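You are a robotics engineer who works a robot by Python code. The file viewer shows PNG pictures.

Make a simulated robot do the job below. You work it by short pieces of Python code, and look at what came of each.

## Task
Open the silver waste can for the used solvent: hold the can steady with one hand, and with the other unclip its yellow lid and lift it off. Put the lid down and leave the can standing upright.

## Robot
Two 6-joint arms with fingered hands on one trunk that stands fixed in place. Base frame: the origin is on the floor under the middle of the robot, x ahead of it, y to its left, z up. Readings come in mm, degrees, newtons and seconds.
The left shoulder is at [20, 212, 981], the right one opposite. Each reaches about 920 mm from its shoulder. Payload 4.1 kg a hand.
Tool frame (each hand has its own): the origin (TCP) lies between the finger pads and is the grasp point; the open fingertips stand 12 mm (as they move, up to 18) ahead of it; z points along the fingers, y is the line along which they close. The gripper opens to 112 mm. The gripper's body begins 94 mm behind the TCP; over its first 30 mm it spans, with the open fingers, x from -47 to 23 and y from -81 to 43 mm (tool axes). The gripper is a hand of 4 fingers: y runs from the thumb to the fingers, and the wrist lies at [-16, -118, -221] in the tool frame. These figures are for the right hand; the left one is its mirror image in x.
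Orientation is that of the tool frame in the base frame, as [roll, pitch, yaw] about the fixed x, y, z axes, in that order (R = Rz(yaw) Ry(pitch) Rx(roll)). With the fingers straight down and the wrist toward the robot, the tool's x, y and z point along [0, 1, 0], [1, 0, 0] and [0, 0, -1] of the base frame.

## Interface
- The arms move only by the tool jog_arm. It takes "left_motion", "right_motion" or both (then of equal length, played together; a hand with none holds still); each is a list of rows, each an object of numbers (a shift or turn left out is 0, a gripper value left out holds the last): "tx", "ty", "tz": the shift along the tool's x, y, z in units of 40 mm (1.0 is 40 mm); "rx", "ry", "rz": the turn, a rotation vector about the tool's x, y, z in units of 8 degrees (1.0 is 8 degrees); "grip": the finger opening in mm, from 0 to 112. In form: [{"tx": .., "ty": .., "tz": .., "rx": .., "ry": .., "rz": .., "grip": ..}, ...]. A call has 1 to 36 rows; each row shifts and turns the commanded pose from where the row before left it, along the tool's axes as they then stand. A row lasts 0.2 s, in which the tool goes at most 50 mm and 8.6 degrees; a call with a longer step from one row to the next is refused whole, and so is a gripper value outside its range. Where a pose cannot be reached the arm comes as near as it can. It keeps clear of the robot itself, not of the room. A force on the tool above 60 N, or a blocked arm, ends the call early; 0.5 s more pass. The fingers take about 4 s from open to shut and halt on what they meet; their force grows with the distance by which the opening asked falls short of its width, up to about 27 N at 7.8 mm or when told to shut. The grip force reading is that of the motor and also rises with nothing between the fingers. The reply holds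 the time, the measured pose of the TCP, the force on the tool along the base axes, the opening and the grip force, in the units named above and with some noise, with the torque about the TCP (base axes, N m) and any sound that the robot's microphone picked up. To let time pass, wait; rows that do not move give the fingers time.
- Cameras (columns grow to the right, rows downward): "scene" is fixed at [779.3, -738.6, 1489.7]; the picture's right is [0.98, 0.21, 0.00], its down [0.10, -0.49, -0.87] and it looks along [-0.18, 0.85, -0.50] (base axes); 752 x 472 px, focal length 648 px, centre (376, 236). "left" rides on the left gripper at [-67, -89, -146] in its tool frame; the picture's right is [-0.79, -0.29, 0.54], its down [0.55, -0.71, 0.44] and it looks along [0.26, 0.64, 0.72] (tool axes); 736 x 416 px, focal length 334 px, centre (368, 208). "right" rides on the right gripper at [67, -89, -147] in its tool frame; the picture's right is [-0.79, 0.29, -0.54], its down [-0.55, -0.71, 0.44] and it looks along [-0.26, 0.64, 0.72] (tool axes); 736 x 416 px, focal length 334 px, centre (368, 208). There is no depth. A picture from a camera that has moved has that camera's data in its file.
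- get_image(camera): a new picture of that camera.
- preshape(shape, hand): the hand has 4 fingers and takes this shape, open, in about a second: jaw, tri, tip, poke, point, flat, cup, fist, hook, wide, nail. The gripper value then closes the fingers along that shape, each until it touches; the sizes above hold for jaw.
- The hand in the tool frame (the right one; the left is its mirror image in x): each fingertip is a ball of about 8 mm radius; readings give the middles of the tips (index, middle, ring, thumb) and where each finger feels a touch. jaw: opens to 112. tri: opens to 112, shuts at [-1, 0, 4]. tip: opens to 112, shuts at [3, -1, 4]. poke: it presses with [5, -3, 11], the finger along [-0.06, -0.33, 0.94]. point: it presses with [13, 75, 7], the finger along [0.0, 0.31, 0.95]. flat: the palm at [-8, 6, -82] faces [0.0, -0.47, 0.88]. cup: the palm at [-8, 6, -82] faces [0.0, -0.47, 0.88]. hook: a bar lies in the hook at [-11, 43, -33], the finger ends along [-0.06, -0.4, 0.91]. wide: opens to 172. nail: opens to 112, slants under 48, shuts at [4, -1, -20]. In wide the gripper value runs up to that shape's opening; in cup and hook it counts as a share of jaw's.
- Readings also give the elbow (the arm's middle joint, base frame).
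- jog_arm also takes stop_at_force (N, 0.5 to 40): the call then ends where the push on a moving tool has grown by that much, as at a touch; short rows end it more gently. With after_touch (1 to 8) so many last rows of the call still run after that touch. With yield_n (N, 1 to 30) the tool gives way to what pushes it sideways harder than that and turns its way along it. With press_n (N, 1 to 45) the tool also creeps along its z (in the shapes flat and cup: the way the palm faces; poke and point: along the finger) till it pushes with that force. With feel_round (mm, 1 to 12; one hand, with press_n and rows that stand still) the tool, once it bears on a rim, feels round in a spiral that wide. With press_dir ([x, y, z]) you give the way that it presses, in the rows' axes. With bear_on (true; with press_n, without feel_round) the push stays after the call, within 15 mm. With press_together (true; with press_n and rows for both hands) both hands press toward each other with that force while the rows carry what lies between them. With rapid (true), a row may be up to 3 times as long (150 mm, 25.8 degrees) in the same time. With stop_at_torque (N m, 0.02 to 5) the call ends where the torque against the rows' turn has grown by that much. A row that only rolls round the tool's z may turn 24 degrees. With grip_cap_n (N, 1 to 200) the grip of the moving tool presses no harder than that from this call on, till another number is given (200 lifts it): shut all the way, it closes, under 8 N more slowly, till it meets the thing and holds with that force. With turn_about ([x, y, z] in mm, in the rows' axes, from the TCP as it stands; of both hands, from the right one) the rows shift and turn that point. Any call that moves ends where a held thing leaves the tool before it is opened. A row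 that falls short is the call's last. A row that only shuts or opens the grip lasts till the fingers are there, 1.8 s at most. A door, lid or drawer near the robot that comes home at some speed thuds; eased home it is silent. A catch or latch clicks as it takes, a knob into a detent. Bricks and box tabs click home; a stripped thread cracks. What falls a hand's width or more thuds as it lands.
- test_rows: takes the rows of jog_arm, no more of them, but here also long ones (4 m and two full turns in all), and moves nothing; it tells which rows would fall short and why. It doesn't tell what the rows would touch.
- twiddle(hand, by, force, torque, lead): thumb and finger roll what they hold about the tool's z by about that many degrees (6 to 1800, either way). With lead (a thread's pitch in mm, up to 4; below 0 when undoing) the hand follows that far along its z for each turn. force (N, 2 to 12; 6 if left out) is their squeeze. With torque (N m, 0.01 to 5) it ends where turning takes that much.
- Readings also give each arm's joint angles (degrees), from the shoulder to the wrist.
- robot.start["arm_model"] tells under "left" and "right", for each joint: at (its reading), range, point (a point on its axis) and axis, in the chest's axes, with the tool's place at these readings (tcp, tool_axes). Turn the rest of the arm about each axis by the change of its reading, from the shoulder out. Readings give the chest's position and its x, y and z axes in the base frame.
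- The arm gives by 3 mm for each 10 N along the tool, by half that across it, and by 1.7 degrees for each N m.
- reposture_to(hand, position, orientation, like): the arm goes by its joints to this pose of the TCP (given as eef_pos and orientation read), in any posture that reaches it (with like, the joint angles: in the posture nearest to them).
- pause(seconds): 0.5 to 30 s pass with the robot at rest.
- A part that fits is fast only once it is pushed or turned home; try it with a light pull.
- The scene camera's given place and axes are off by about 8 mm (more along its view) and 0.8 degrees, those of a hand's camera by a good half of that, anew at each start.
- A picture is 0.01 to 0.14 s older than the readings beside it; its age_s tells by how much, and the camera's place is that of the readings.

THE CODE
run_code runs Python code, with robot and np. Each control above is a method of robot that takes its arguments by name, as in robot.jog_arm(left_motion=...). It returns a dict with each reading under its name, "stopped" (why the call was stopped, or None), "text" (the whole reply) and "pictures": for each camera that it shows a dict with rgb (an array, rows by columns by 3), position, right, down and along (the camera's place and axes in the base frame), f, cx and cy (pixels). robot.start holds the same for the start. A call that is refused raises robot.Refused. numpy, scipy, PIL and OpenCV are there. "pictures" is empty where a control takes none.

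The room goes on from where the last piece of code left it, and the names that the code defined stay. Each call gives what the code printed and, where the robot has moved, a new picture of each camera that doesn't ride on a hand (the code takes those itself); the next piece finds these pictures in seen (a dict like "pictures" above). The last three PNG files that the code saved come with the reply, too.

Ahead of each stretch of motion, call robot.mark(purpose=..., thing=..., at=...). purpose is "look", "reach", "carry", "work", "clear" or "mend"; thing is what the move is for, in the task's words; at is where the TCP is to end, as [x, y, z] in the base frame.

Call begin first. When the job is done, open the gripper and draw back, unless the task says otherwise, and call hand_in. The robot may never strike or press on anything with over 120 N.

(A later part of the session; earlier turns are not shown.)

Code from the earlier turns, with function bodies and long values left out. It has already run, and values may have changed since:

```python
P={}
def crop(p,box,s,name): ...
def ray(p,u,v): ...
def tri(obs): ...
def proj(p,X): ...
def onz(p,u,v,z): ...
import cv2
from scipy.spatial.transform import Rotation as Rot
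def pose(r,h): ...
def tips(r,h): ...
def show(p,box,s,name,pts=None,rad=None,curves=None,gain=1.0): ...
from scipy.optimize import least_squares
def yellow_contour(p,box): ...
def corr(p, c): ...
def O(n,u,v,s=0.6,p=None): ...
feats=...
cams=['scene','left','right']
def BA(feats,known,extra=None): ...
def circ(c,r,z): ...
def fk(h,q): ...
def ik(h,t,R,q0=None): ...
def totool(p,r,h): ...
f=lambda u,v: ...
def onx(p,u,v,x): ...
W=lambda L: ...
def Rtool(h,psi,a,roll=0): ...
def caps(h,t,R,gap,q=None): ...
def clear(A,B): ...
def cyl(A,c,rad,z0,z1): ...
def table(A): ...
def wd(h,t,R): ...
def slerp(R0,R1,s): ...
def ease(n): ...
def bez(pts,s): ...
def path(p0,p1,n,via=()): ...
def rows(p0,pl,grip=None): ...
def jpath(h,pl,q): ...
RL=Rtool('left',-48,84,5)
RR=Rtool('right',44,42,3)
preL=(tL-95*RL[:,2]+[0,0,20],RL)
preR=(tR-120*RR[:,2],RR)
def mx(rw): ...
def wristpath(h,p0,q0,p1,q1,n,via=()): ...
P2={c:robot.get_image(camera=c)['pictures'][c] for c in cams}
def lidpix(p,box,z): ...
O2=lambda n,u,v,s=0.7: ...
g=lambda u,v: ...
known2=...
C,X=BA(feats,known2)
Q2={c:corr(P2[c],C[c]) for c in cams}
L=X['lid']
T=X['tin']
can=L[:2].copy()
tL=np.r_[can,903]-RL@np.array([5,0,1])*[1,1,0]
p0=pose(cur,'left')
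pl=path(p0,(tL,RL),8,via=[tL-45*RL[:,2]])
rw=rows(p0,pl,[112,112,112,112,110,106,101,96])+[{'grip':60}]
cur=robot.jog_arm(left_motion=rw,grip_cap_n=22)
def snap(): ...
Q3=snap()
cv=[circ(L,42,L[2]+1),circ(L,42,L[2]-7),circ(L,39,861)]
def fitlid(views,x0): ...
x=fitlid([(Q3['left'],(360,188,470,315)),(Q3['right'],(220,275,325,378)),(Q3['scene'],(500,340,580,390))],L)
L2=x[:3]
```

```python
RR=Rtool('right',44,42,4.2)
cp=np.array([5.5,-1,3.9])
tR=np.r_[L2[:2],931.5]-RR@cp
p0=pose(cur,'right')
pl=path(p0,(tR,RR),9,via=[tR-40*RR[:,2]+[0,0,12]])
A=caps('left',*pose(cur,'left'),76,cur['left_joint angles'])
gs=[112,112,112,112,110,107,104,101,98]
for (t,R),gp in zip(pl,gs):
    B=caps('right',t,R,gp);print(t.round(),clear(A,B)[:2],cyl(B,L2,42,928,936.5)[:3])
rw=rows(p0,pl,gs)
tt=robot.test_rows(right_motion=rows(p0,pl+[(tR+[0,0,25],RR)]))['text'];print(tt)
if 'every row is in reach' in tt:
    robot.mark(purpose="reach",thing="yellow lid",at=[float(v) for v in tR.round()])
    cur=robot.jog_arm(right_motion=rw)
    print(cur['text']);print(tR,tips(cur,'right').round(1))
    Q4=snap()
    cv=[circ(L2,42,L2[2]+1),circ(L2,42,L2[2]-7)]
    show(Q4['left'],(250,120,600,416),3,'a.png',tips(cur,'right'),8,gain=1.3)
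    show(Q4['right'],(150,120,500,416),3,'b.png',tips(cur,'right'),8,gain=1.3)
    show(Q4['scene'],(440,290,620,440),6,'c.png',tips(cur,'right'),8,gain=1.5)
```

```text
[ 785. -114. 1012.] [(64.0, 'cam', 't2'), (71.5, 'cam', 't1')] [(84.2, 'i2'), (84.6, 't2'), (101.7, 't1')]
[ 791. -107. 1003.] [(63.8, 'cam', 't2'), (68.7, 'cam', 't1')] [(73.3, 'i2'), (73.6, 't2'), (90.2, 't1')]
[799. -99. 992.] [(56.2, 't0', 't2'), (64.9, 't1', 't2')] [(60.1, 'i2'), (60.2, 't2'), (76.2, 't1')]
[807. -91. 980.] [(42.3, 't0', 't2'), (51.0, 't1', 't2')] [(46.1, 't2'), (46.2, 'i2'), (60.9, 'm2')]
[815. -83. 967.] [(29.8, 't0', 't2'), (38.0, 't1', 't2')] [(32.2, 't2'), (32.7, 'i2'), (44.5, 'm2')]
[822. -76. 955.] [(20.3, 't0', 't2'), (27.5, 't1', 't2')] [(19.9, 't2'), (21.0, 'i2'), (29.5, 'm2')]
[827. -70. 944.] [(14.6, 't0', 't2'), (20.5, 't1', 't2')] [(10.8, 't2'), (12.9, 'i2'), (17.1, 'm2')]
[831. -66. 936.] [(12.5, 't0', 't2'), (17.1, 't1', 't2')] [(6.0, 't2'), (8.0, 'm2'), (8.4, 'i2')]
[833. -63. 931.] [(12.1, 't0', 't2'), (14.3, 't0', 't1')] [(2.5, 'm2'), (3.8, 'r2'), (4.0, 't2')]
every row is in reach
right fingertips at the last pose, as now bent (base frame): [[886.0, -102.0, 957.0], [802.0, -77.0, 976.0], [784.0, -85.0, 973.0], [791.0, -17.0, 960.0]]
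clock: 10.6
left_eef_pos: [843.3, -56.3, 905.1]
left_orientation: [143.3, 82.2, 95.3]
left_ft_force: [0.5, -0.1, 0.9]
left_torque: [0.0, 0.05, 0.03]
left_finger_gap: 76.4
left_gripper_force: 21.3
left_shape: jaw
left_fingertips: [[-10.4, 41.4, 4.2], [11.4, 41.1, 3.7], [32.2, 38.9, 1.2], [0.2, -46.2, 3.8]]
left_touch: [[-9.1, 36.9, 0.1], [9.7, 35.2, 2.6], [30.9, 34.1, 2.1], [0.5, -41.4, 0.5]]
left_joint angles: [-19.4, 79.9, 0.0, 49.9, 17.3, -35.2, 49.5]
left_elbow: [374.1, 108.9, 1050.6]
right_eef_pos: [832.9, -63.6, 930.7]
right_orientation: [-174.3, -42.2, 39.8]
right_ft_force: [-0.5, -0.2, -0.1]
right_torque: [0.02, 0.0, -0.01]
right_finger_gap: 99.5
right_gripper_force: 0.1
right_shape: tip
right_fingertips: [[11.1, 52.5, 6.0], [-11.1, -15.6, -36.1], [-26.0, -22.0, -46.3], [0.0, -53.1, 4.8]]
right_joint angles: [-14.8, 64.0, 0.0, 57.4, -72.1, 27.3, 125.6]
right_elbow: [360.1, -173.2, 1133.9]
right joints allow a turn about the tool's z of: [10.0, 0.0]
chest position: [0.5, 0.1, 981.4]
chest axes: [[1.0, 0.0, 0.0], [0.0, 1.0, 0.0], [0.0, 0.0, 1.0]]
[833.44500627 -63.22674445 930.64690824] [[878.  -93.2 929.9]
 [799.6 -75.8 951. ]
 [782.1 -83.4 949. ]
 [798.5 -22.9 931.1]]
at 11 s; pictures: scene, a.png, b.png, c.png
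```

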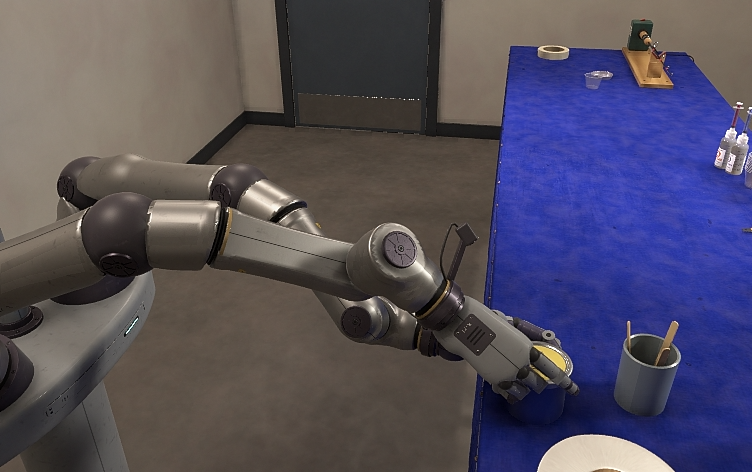

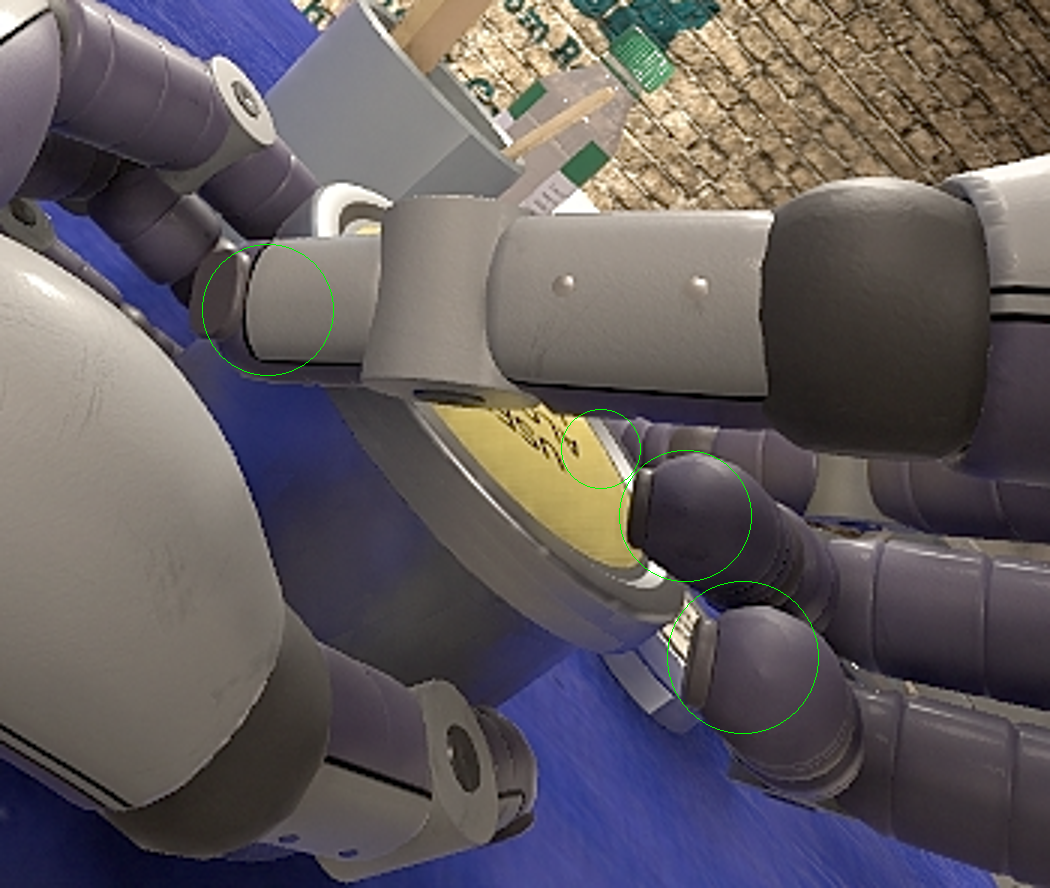

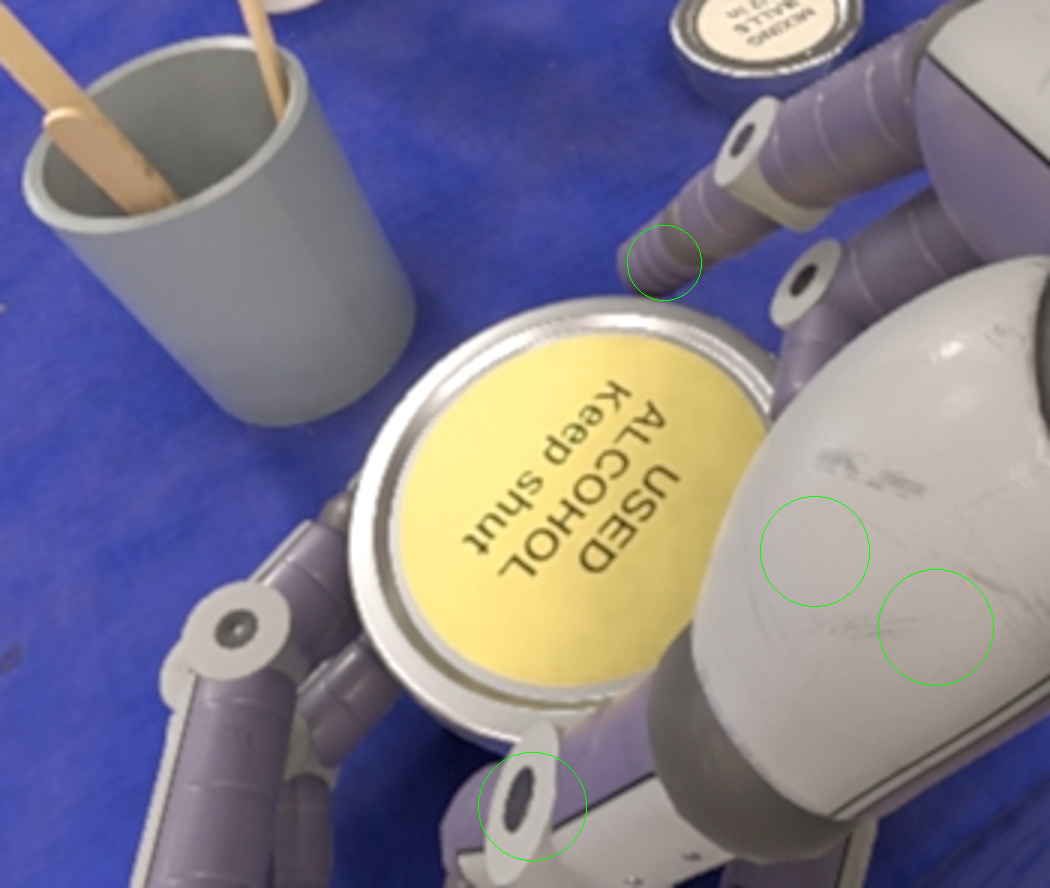

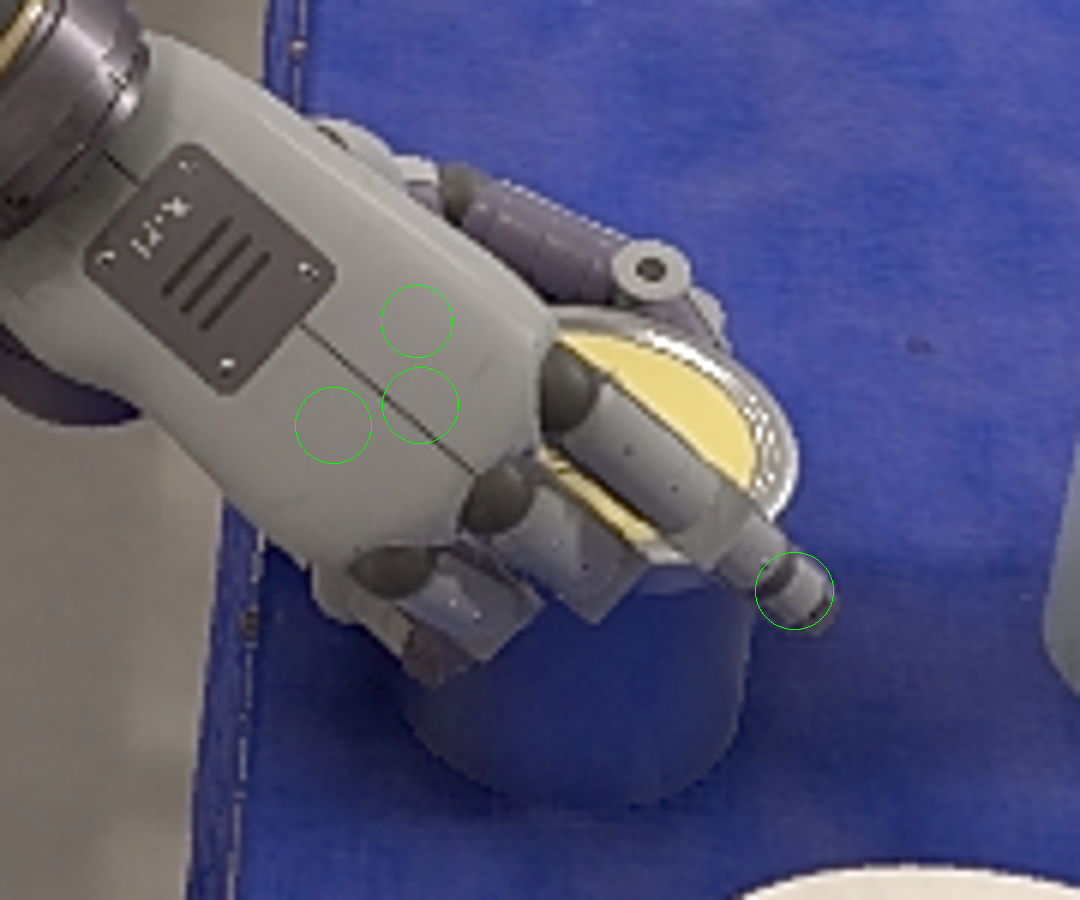

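```python
cur=robot.jog_arm(right_motion=[{'grip':70}])
print(cur['text']);print(tips(cur,'right').round(1))
def touch(r,h):
    t,R=pose(r,h);return [None if x is None else (t+R@np.array(x)).round(1) for x in r.get(h+'_touch',[]) if x is None or len(x)==3]
print(touch(cur,'right'))
Q4=snap()
show(Q4['left'],(250,120,600,416),3,'a.png',gain=1.3)
show(Q4['right'],(150,120,500,416),3,'b.png',gain=1.3)
show(Q4['scene'],(440,290,620,440),6,'c.png',gain=1.5)
```

```text
clock: 11.9
left_eef_pos: [843.0, -56.4, 905.3]
left_orientation: [142.7, 82.2, 94.6]
left_ft_force: [-1.4, -0.5, 1.0]
left_mean force: [-0.07, -0.22, 0.67]
left_torque: [0.02, 0.0, -0.06]
left_finger_gap: 76.0
left_gripper_force: 22.2
left_shape: jaw
left_fingertips: [[-10.2, 40.0, 4.4], [11.0, 40.0, 3.9], [32.2, 38.9, 1.2], [0.2, -46.2, 3.8]]
left_touch: [[-10.3, 36.3, 0.0], [10.7, 35.1, 3.1], [30.1, 33.0, 1.8], [-0.3, -42.0, 1.1]]
left_joint angles: [-19.4, 79.8, 0.0, 50.0, 17.1, -35.3, 49.6]
left_elbow: [374.1, 108.9, 1050.6]
right_eef_pos: [832.8, -63.4, 931.0]
right_orientation: [-174.1, -42.2, 39.7]
right_ft_force: [0.8, 0.4, 0.6]
right_mean force: [0.23, 0.58, 0.4]
right_torque: [0.05, 0.07, 0.06]
right_finger_gap: 90.4
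right_gripper_force: 27.1
right_shape: tip
right_fingertips: [[10.8, 46.0, 5.8], [-11.5, -19.4, -46.6], [-26.9, -23.3, -57.3], [-0.3, -47.8, 3.9]]
right_touch: [[10.1, 42.7, 2.1], -, -, [0.2, -43.5, 5.6]]
right_joint angles: [-14.9, 64.0, 0.0, 57.4, -71.9, 27.3, 125.5]
right_elbow: [360.1, -173.2, 1133.9]
right joints allow a turn about the tool's z of: [10.0, 0.0]
chest position: [0.5, 0.1, 981.4]
chest axes: [[1.0, 0.0, 0.0], [0.0, 1.0, 0.0], [0.0, 0.0, 1.0]]
[[873.2 -88.5 930.5]
 [792.  -78.4 959.1]
 [775.7 -88.3 956.9]
 [801.5 -27.1 931.6]]
[array([868.9, -88.4, 933. ]), None, None, array([805.5, -29.1, 930.3])]
at 12 s; pictures: scene, a.png, b.png, c.png
```

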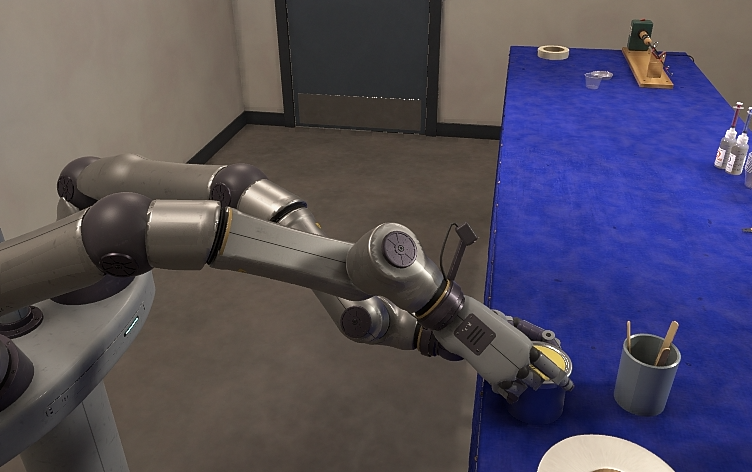

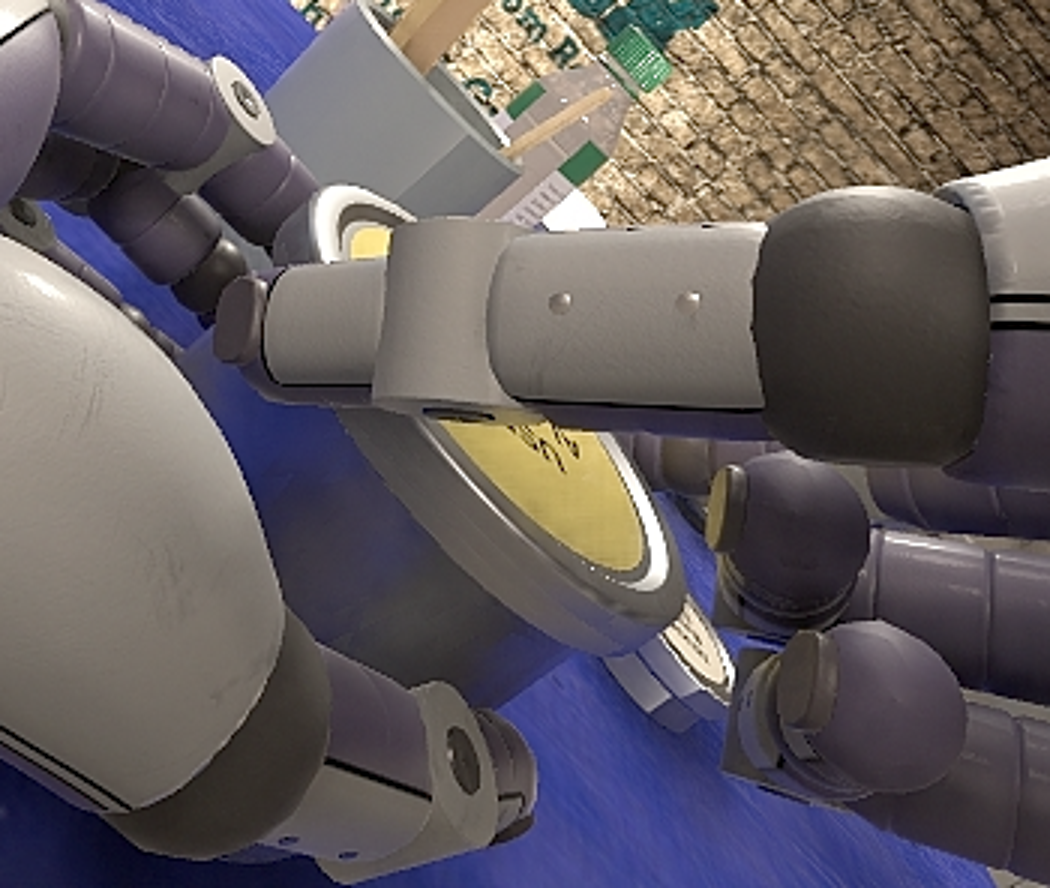

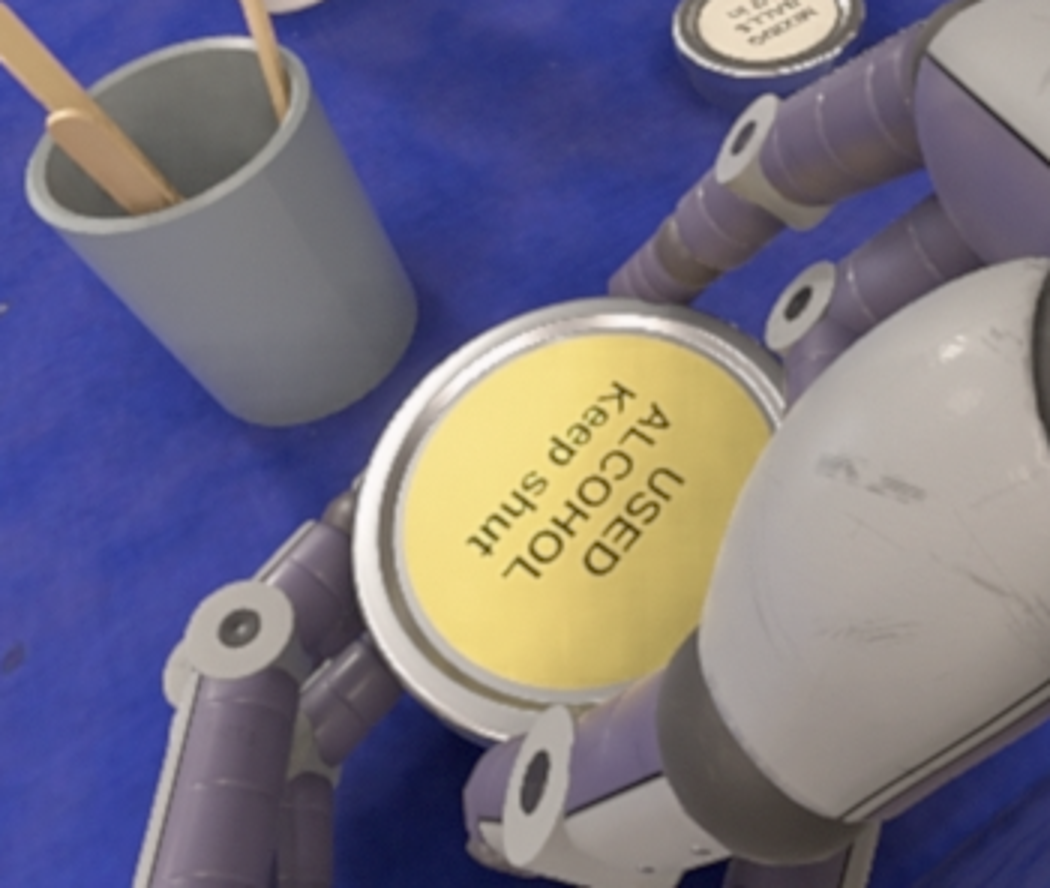

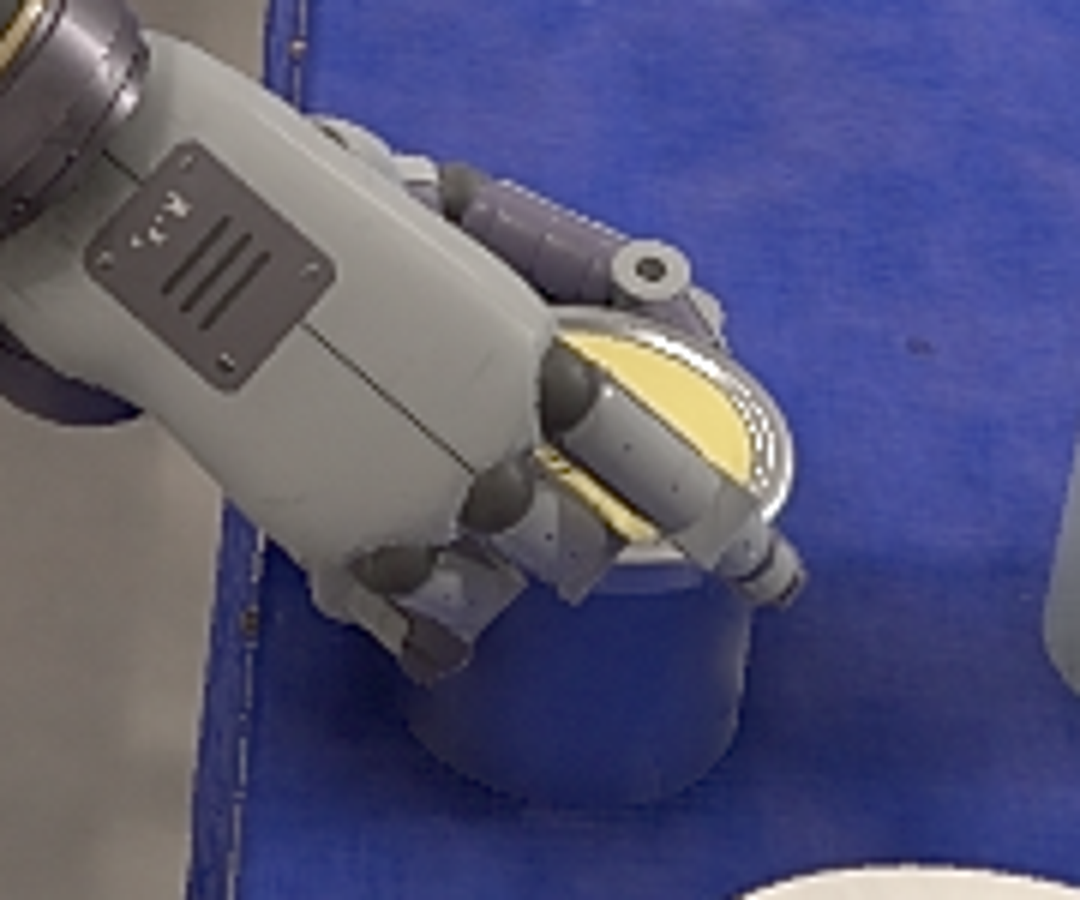

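```python
p0=pose(cur,'right');G=cur
pl=[(p0[0]+[0,0,z],p0[1]) for z in [1.5,3,5,7,9,11,13.5,16.5,20]]
robot.mark(purpose="work",thing="yellow lid",at=[float(v) for v in pl[-1][0].round()])
cur=robot.jog_arm(right_motion=rows(p0,pl),stop_at_force=38)
print(cur['text']);print(cur['stopped']);print(tips(cur,'right').round(1));print(touch(cur,'right'))
Q5=snap()
show(Q5['left'],(250,120,600,416),3,'a.png',gain=1.3)
show(Q5['right'],(150,120,500,416),3,'b.png',gain=1.3)
show(Q5['scene'],(440,290,620,440),6,'c.png',gain=1.5)
```

```text
clock: 14.0
left_eef_pos: [843.2, -56.1, 904.9]
left_orientation: [142.8, 82.4, 94.9]
left_ft_force: [-0.4, 0.4, 1.1]
left_torque: [-0.04, 0.05, 0.03]
left_finger_gap: 74.4
left_gripper_force: 22.1
left_shape: jaw
left_fingertips: [[-10.2, 40.0, 4.4], [11.0, 40.0, 3.9], [32.0, 38.7, -0.5], [0.2, -46.2, 3.8]]
left_touch: [[-10.2, 35.9, 0.7], [11.4, 35.7, 3.0], [31.9, 33.0, 1.8], [-0.1, -42.2, 0.8]]
left_joint angles: [-19.4, 79.9, 0.0, 49.9, 17.3, -35.2, 49.6]
left_elbow: [374.1, 108.9, 1050.6]
right_eef_pos: [833.6, -65.0, 951.8]
right_orientation: [-174.3, -42.2, 39.8]
right_ft_force: [0.4, 0.7, 0.3]
right_torque: [0.02, 0.03, -0.02]
right_finger_gap: 89.9
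right_gripper_force: 26.8
right_shape: tip
right_fingertips: [[10.8, 46.0, 5.8], [-11.2, -20.7, -53.5], [-27.7, -24.3, -63.5], [1.0, -48.6, 4.2]]
right_touch: [[10.0, 41.8, 1.9], -, -, [0.3, -42.7, 4.9]]
right_joint angles: [-15.9, 63.4, 0.0, 54.8, -66.6, 29.3, 119.9]
right_elbow: [355.8, -167.8, 1138.5]
right joints allow a turn about the tool's z of: [10.0, -10.0]
chest position: [0.5, 0.1, 981.4]
chest axes: [[1.0, 0.0, 0.0], [0.0, 1.0, 0.0], [0.0, 0.0, 1.0]]
heard: pop
None
[[874.  -90.2 951.4]
 [788.9 -82.3 985.2]
 [772.5 -92.6 981.8]
 [802.6 -27.3 953. ]]
[array([868.9, -89.5, 954. ]), None, None, array([806.6, -31.6, 951.5])]
at 14 s; pictures: scene, a.png, b.png, c.png
```

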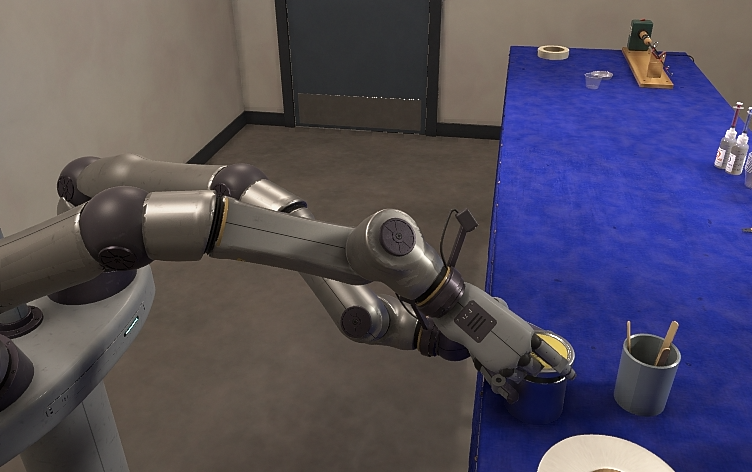

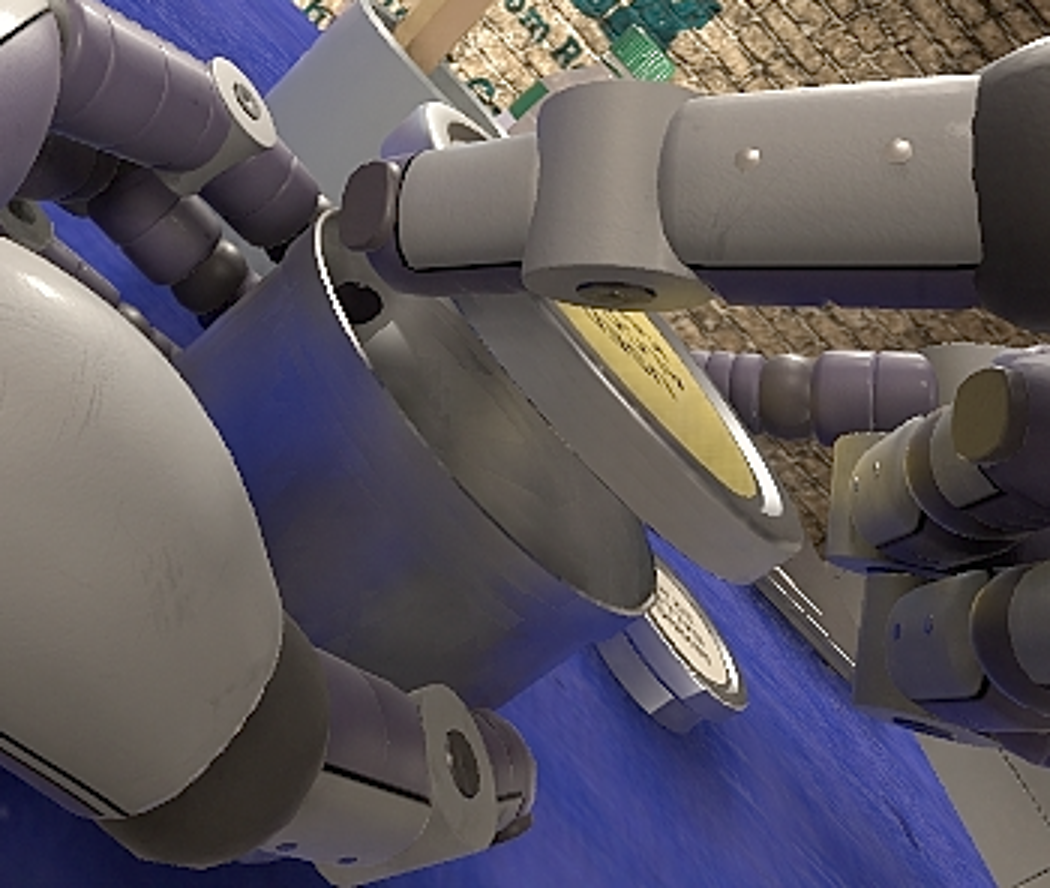

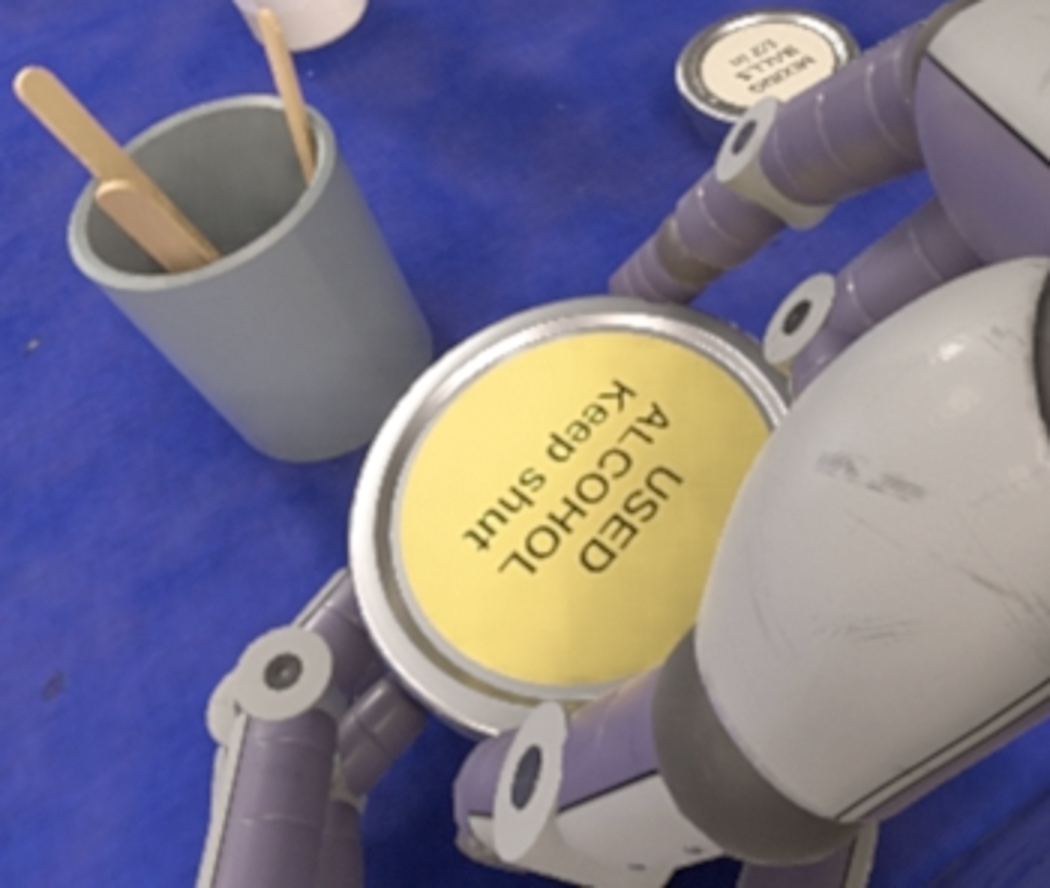

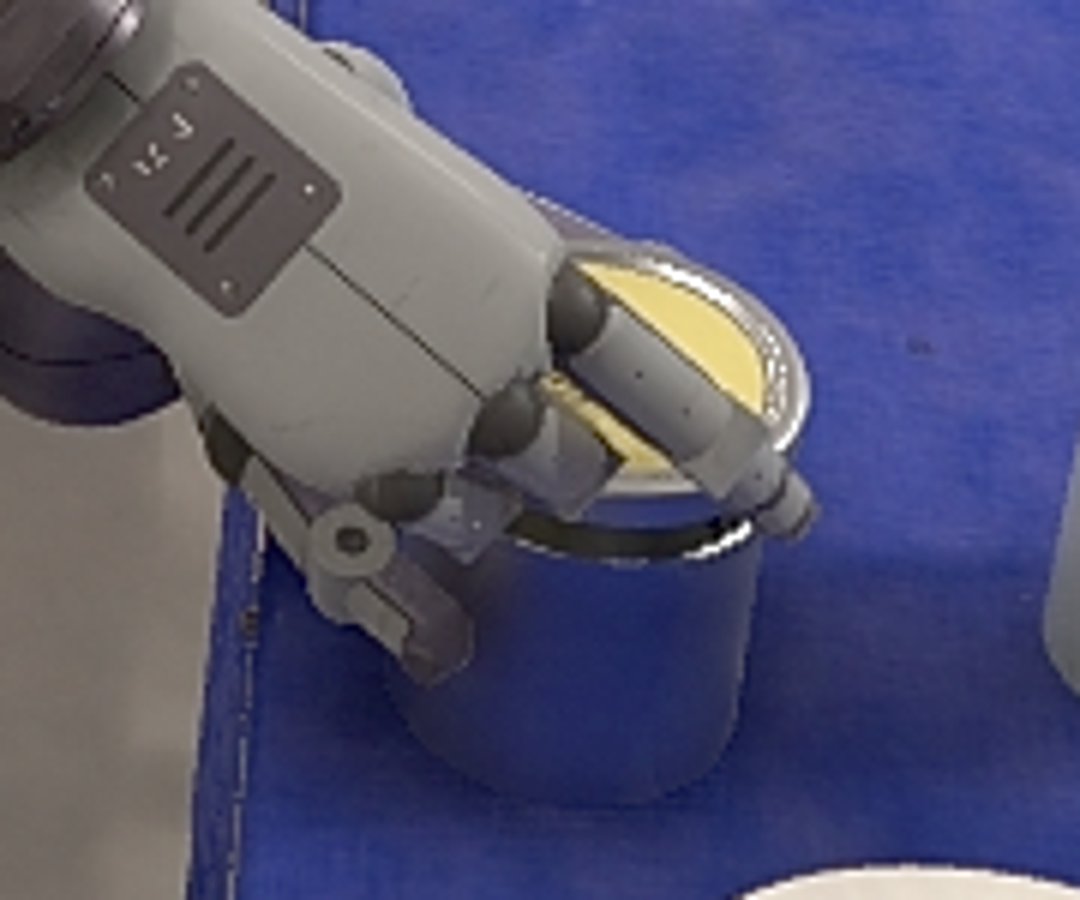

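```python
p0=pose(cur,'right')
dest=np.array([840,-195,868.])
pl=path(p0,(dest+[0,0,13],p0[1]),13,via=[(833,-90,980),(840,-200,1000),(840,-195,930)])
A=caps('left',*pose(cur,'left'),76,cur['left_joint angles'])
ok=True
for t,R in pl:
    B=caps('right',t,R,82);lc=t+R@cp
    lidclear=np.hypot(max(np.linalg.norm(lc[:2]-L2[:2])-81,0),max(lc[2]-4-935,0))
    c=(clear(A,B)[0],cyl(B,L2,39,860,935)[0],cyl(B,(866,-375),62,860,1100)[0]);print(t.round(),c,round(lidclear))
    ok&=min(x[0] for x in c)>6 and lidclear>10
print(table(caps('right',dest,p0[1],82))[:4])
rw=rows(p0,pl);tt=robot.test_rows(right_motion=rows(p0,pl+[(dest,p0[1])]))['text'];print(tt,mx(rw))
if ok and 'every row is in reach' in tt:
    robot.mark(purpose="carry",thing="yellow lid",at=[float(v) for v in dest])
    cur=robot.jog_arm(right_motion=rw)
    print(cur['stopped'],cur['right_eef_pos'],cur['right_finger_gap'])
    if cur['stopped'] is None:
        p0=pose(cur,'right')
        zs=[p0[0][2]-4]+list(np.arange(p0[0][2]-7,864.5,-1.5))
        cur=robot.jog_arm(right_motion=rows(p0,[(np.r_[p0[0][:2],z],p0[1]) for z in zs]),stop_at_force=3)
    print(cur['text']);print(tips(cur,'right').round(1))
    Q6=snap()
    show(Q6['left'],(300,150,600,416),3,'a.png',gain=1.3)
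    show(Q6['right'],(0,0,736,416),2,'b.png',gain=1.3)
    show(Q6['scene'],(440,320,640,472),6,'c.png',gain=1.5)
```

```text
[834. -69. 956.] ((31.3, 't0', 't2'), (13.7, 't2'), (158.6, 'r1')) 18
[834. -78. 962.] ((36.3, 't0', 't2'), (19.0, 't2'), (150.0, 'r1')) 24
[834. -93. 968.] ((43.7, 't1', 't2'), (25.1, 't2'), (136.3, 'r1')) 30
[ 835. -112.  973.] ((50.1, 't1', 't2'), (29.9, 't2'), (118.3, 'r1')) 35
[ 836. -133.  974.] ((55.7, 't1', 't2'), (33.1, 't2'), (98.2, 'r1')) 36
[ 837. -153.  971.] ((57.6, 't2', 't2'), (37.5, 't2'), (78.9, 'r1')) 34
[ 838. -171.  962.] ((58.3, 't2', 't2'), (42.6, 't2'), (63.0, 'r1')) 36
[ 839. -183.  949.] ((56.9, 't2', 't2'), (47.3, 't2'), (51.8, 'r1')) 40
[ 840. -190.  933.] ((54.0, 't2', 't2'), (51.9, 't2'), (45.2, 'r1')) 46
[ 840. -194.  916.] ((51.3, 't2', 't2'), (55.1, 't2'), (42.2, 'r1')) 50
[ 840. -195.  900.] ((50.4, 't2', 't2'), (56.1, 't2'), (41.3, 'r1')) 51
[ 840. -195.  889.] ((51.3, 't2', 't2'), (56.2, 't2'), (41.1, 'r1')) 51
[ 840. -195.  881.] ((52.8, 't2', 't2'), (56.2, 't2'), (41.2, 'r1')) 51
[(-0.0, 'r1'), (0.1, 't2'), (0.3, 'i2'), (2.5, 'r2')]
every row is in reach
right fingertips at the last pose, as now bent (base frame): [[881.0, -220.0, 866.0], [796.0, -212.0, 901.0], [780.0, -222.0, 897.0], [810.0, -157.0, 869.0]] (21.23288845918049, 0.0)
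None [840.3, -196.5, 879.4] 87.3
clock: 19.2
left_eef_pos: [843.2, -56.2, 905.1]
left_orientation: [142.1, 82.4, 94.1]
left_ft_force: [0.1, 1.1, -0.5]
left_torque: [0.0, 0.01, 0.02]
left_finger_gap: 75.5
left_gripper_force: 22.0
left_shape: jaw
left_fingertips: [[-9.9, 39.8, 4.8], [11.0, 40.0, 3.9], [32.0, 38.7, -0.5], [0.2, -46.2, 3.8]]
left_touch: [[-9.3, 35.8, 0.2], [9.9, 35.3, 3.4], [31.1, 32.7, 1.3], [-0.4, -41.9, 0.7]]
left_joint angles: [-19.4, 79.9, 0.0, 49.9, 17.2, -35.3, 49.6]
left_elbow: [374.1, 108.9, 1050.6]
right_eef_pos: [840.0, -194.6, 869.6]
right_orientation: [-174.4, -42.2, 39.9]
right_ft_force: [0.1, 0.2, 1.1]
right_torque: [0.0, -0.02, 0.01]
right_finger_gap: 87.3
right_gripper_force: 26.8
right_shape: tip
right_fingertips: [[10.8, 46.0, 5.8], [-11.2, -20.7, -53.5], [-27.7, -24.3, -63.5], [0.2, -48.5, 3.9]]
right_touch: [[8.7, 41.9, 3.5], -, -, [0.1, -44.1, 3.6]]
right_joint angles: [-0.1, 62.1, 0.0, 64.8, -89.7, 14.4, 135.6]
right_elbow: [366.1, -258.8, 1114.0]
right joints allow a turn about the tool's z of: [0.0, 0.0]
chest position: [0.5, 0.1, 981.4]
chest axes: [[1.0, 0.0, 0.0], [0.0, 1.0, 0.0], [0.0, 0.0, 1.0]]
stopped in row 7 (right hand): the force on the tool changed by as much as was asked; the commanded pose now lies on the row's line, as far along as the tool got
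[[ 880.4 -219.7  869.3]
 [ 795.3 -211.9  903. ]
 [ 778.9 -222.2  899.6]
 [ 808.5 -157.5  870.4]]
at 19 s; pictures: scene, a.png, b.png, c.png
```

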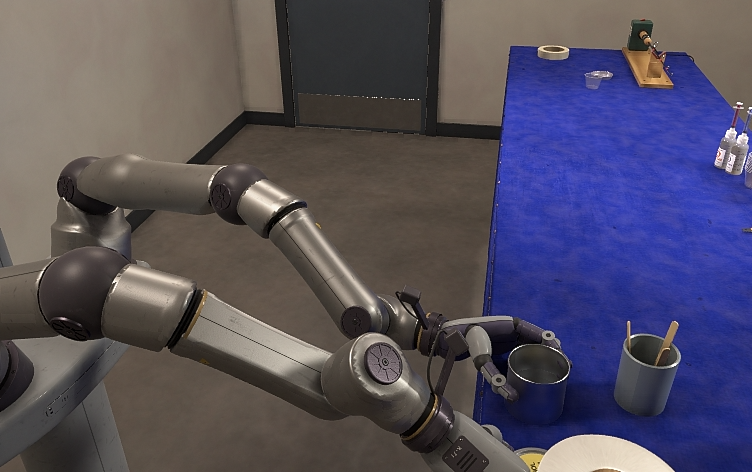

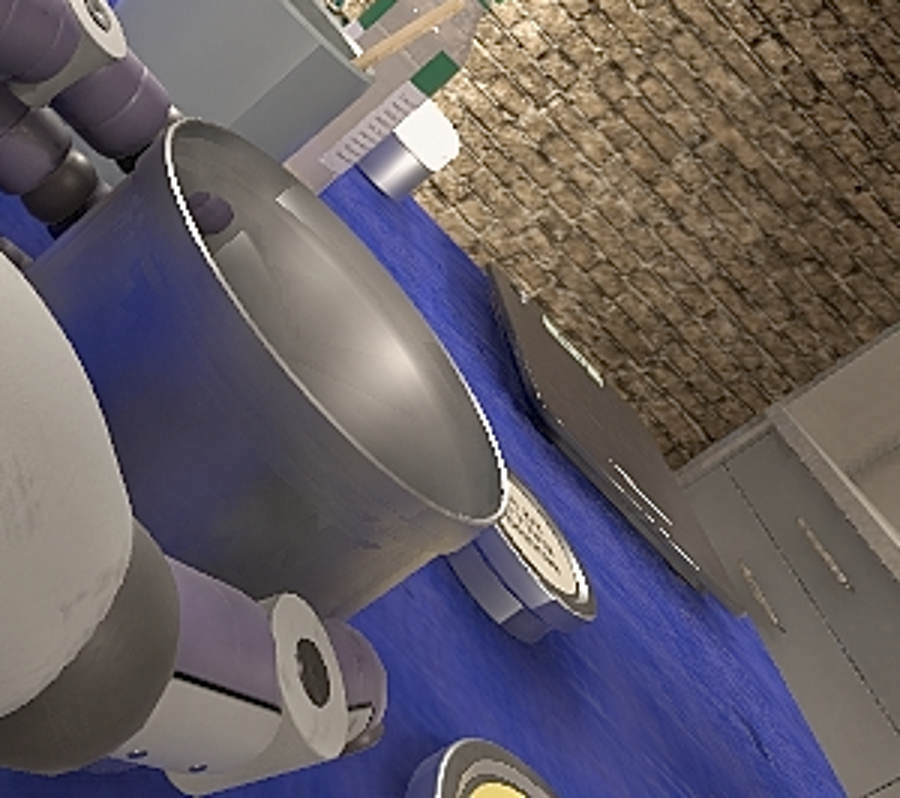

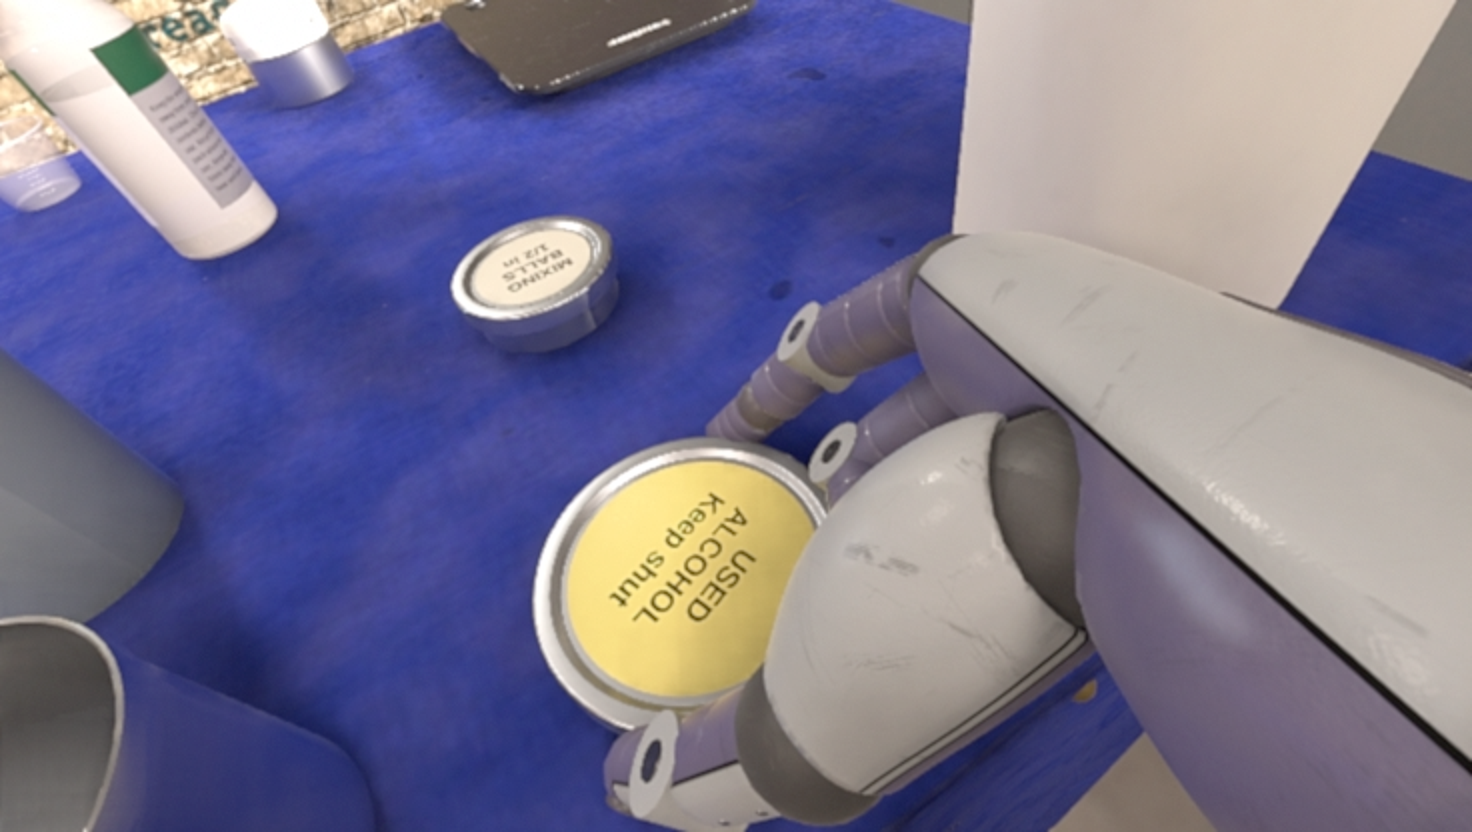

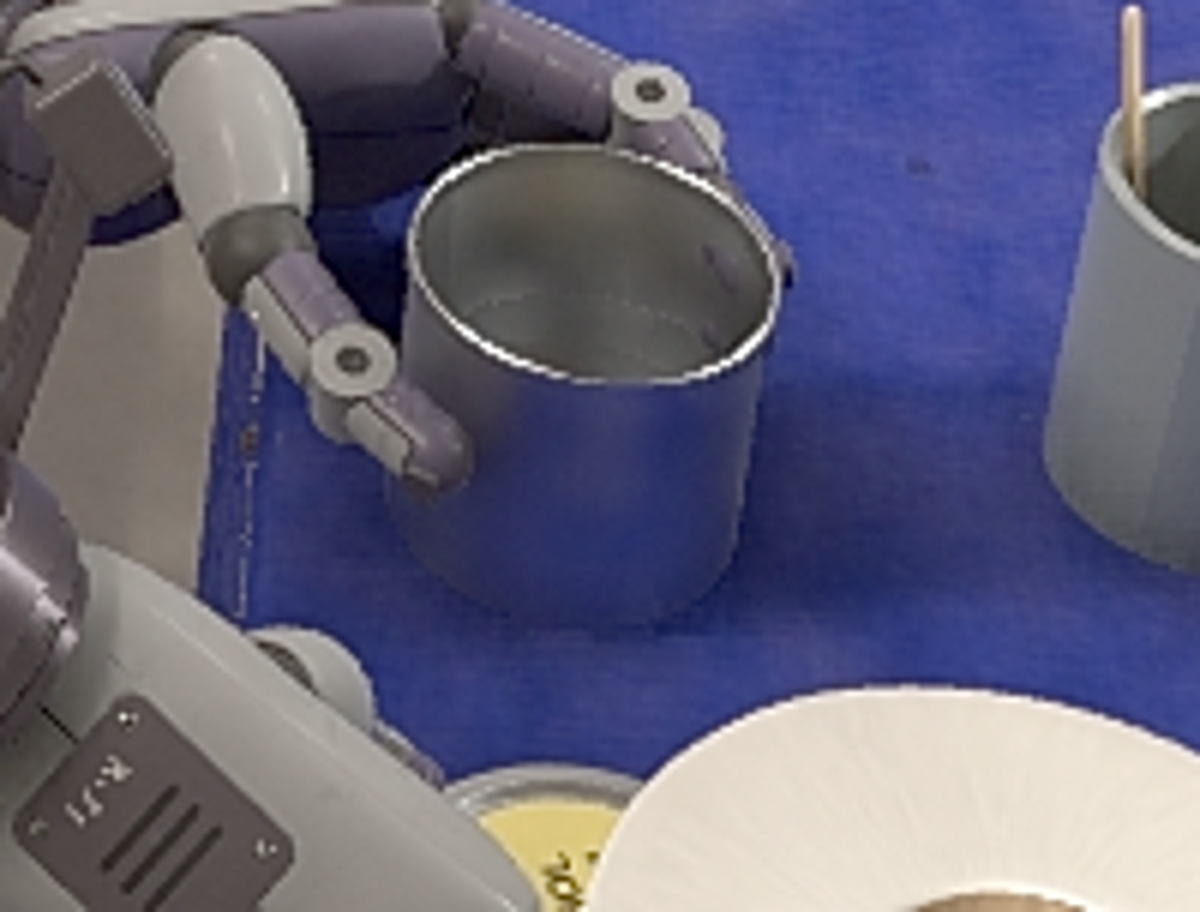

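```python
pr=pose(cur,'right');endR=pr[0]-90*pr[1][:,2]+[-35,-5,45]
robot.mark(purpose="clear",thing="yellow lid",at=[float(v) for v in endR.round()])
cur=robot.jog_arm(right_motion=[{'grip':102},{'grip':106}],left_motion=[{'grip':60},{'grip':106}])
print(cur['text']);print(tips(cur,'right').round(1),tips(cur,'left').round(1))
Q7=snap()
show(Q7['left'],(300,150,600,416),3,'a.png',gain=1.3)
show(Q7['right'],(0,0,736,416),2,'b.png',gain=1.3)
show(Q7['scene'],(440,320,640,472),6,'c.png',gain=1.5)
```

```text
clock: 21.8
left_eef_pos: [843.2, -56.3, 905.0]
left_orientation: [142.1, 82.4, 94.1]
left_ft_force: [0.0, -0.1, 0.7]
left_mean force: [0.04, 0.04, -0.09]
left_torque: [0.02, -0.02, -0.02]
left_finger_gap: 107.8
left_gripper_force: 0.1
left_shape: jaw
left_fingertips: [[-11.9, 60.2, 4.7], [10.8, 60.9, 4.1], [33.6, 61.2, -0.3], [0.0, -61.9, 3.1]]
left_joint angles: [-19.4, 79.9, 0.0, 49.9, 17.2, -35.3, 49.6]
left_elbow: [374.1, 108.9, 1050.6]
right_eef_pos: [839.9, -194.5, 869.5]
right_orientation: [-174.4, -42.2, 39.9]
right_ft_force: [-0.5, 0.4, -0.2]
right_mean force: [-0.01, 0.03, 0.15]
right_torque: [0.01, 0.02, 0.01]
right_finger_gap: 102.8
right_gripper_force: 0.0
right_shape: tip
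right_fingertips: [[11.5, 58.9, 5.6], [-11.2, -15.8, -34.6], [-27.7, -21.2, -45.2], [0.5, -61.9, 3.5]]
right_joint angles: [-0.2, 62.1, 0.0, 64.8, -89.6, 14.4, 135.4]
right_elbow: [366.1, -258.8, 1114.0]
left joints allow a turn about the tool's z of: [50.0, -20.0]
right joints allow a turn about the tool's z of: [0.0, 0.0]
chest position: [0.5, 0.1, 981.4]
chest axes: [[1.0, 0.0, 0.0], [0.0, 1.0, 0.0], [0.0, 0.0, 1.0]]
[[ 889.5 -228.7  868.8]
 [ 807.1 -205.9  888.6]
 [ 789.2 -215.1  885.8]
 [ 799.1 -147.8  871.7]] [[891.2 -21.4 921.2]
 [891.1 -17.5 898.8]
 [888.2 -11.  876.7]
 [799.2 -99.7 899.6]]
at 22 s; pictures: scene, a.png, b.png, c.png
```

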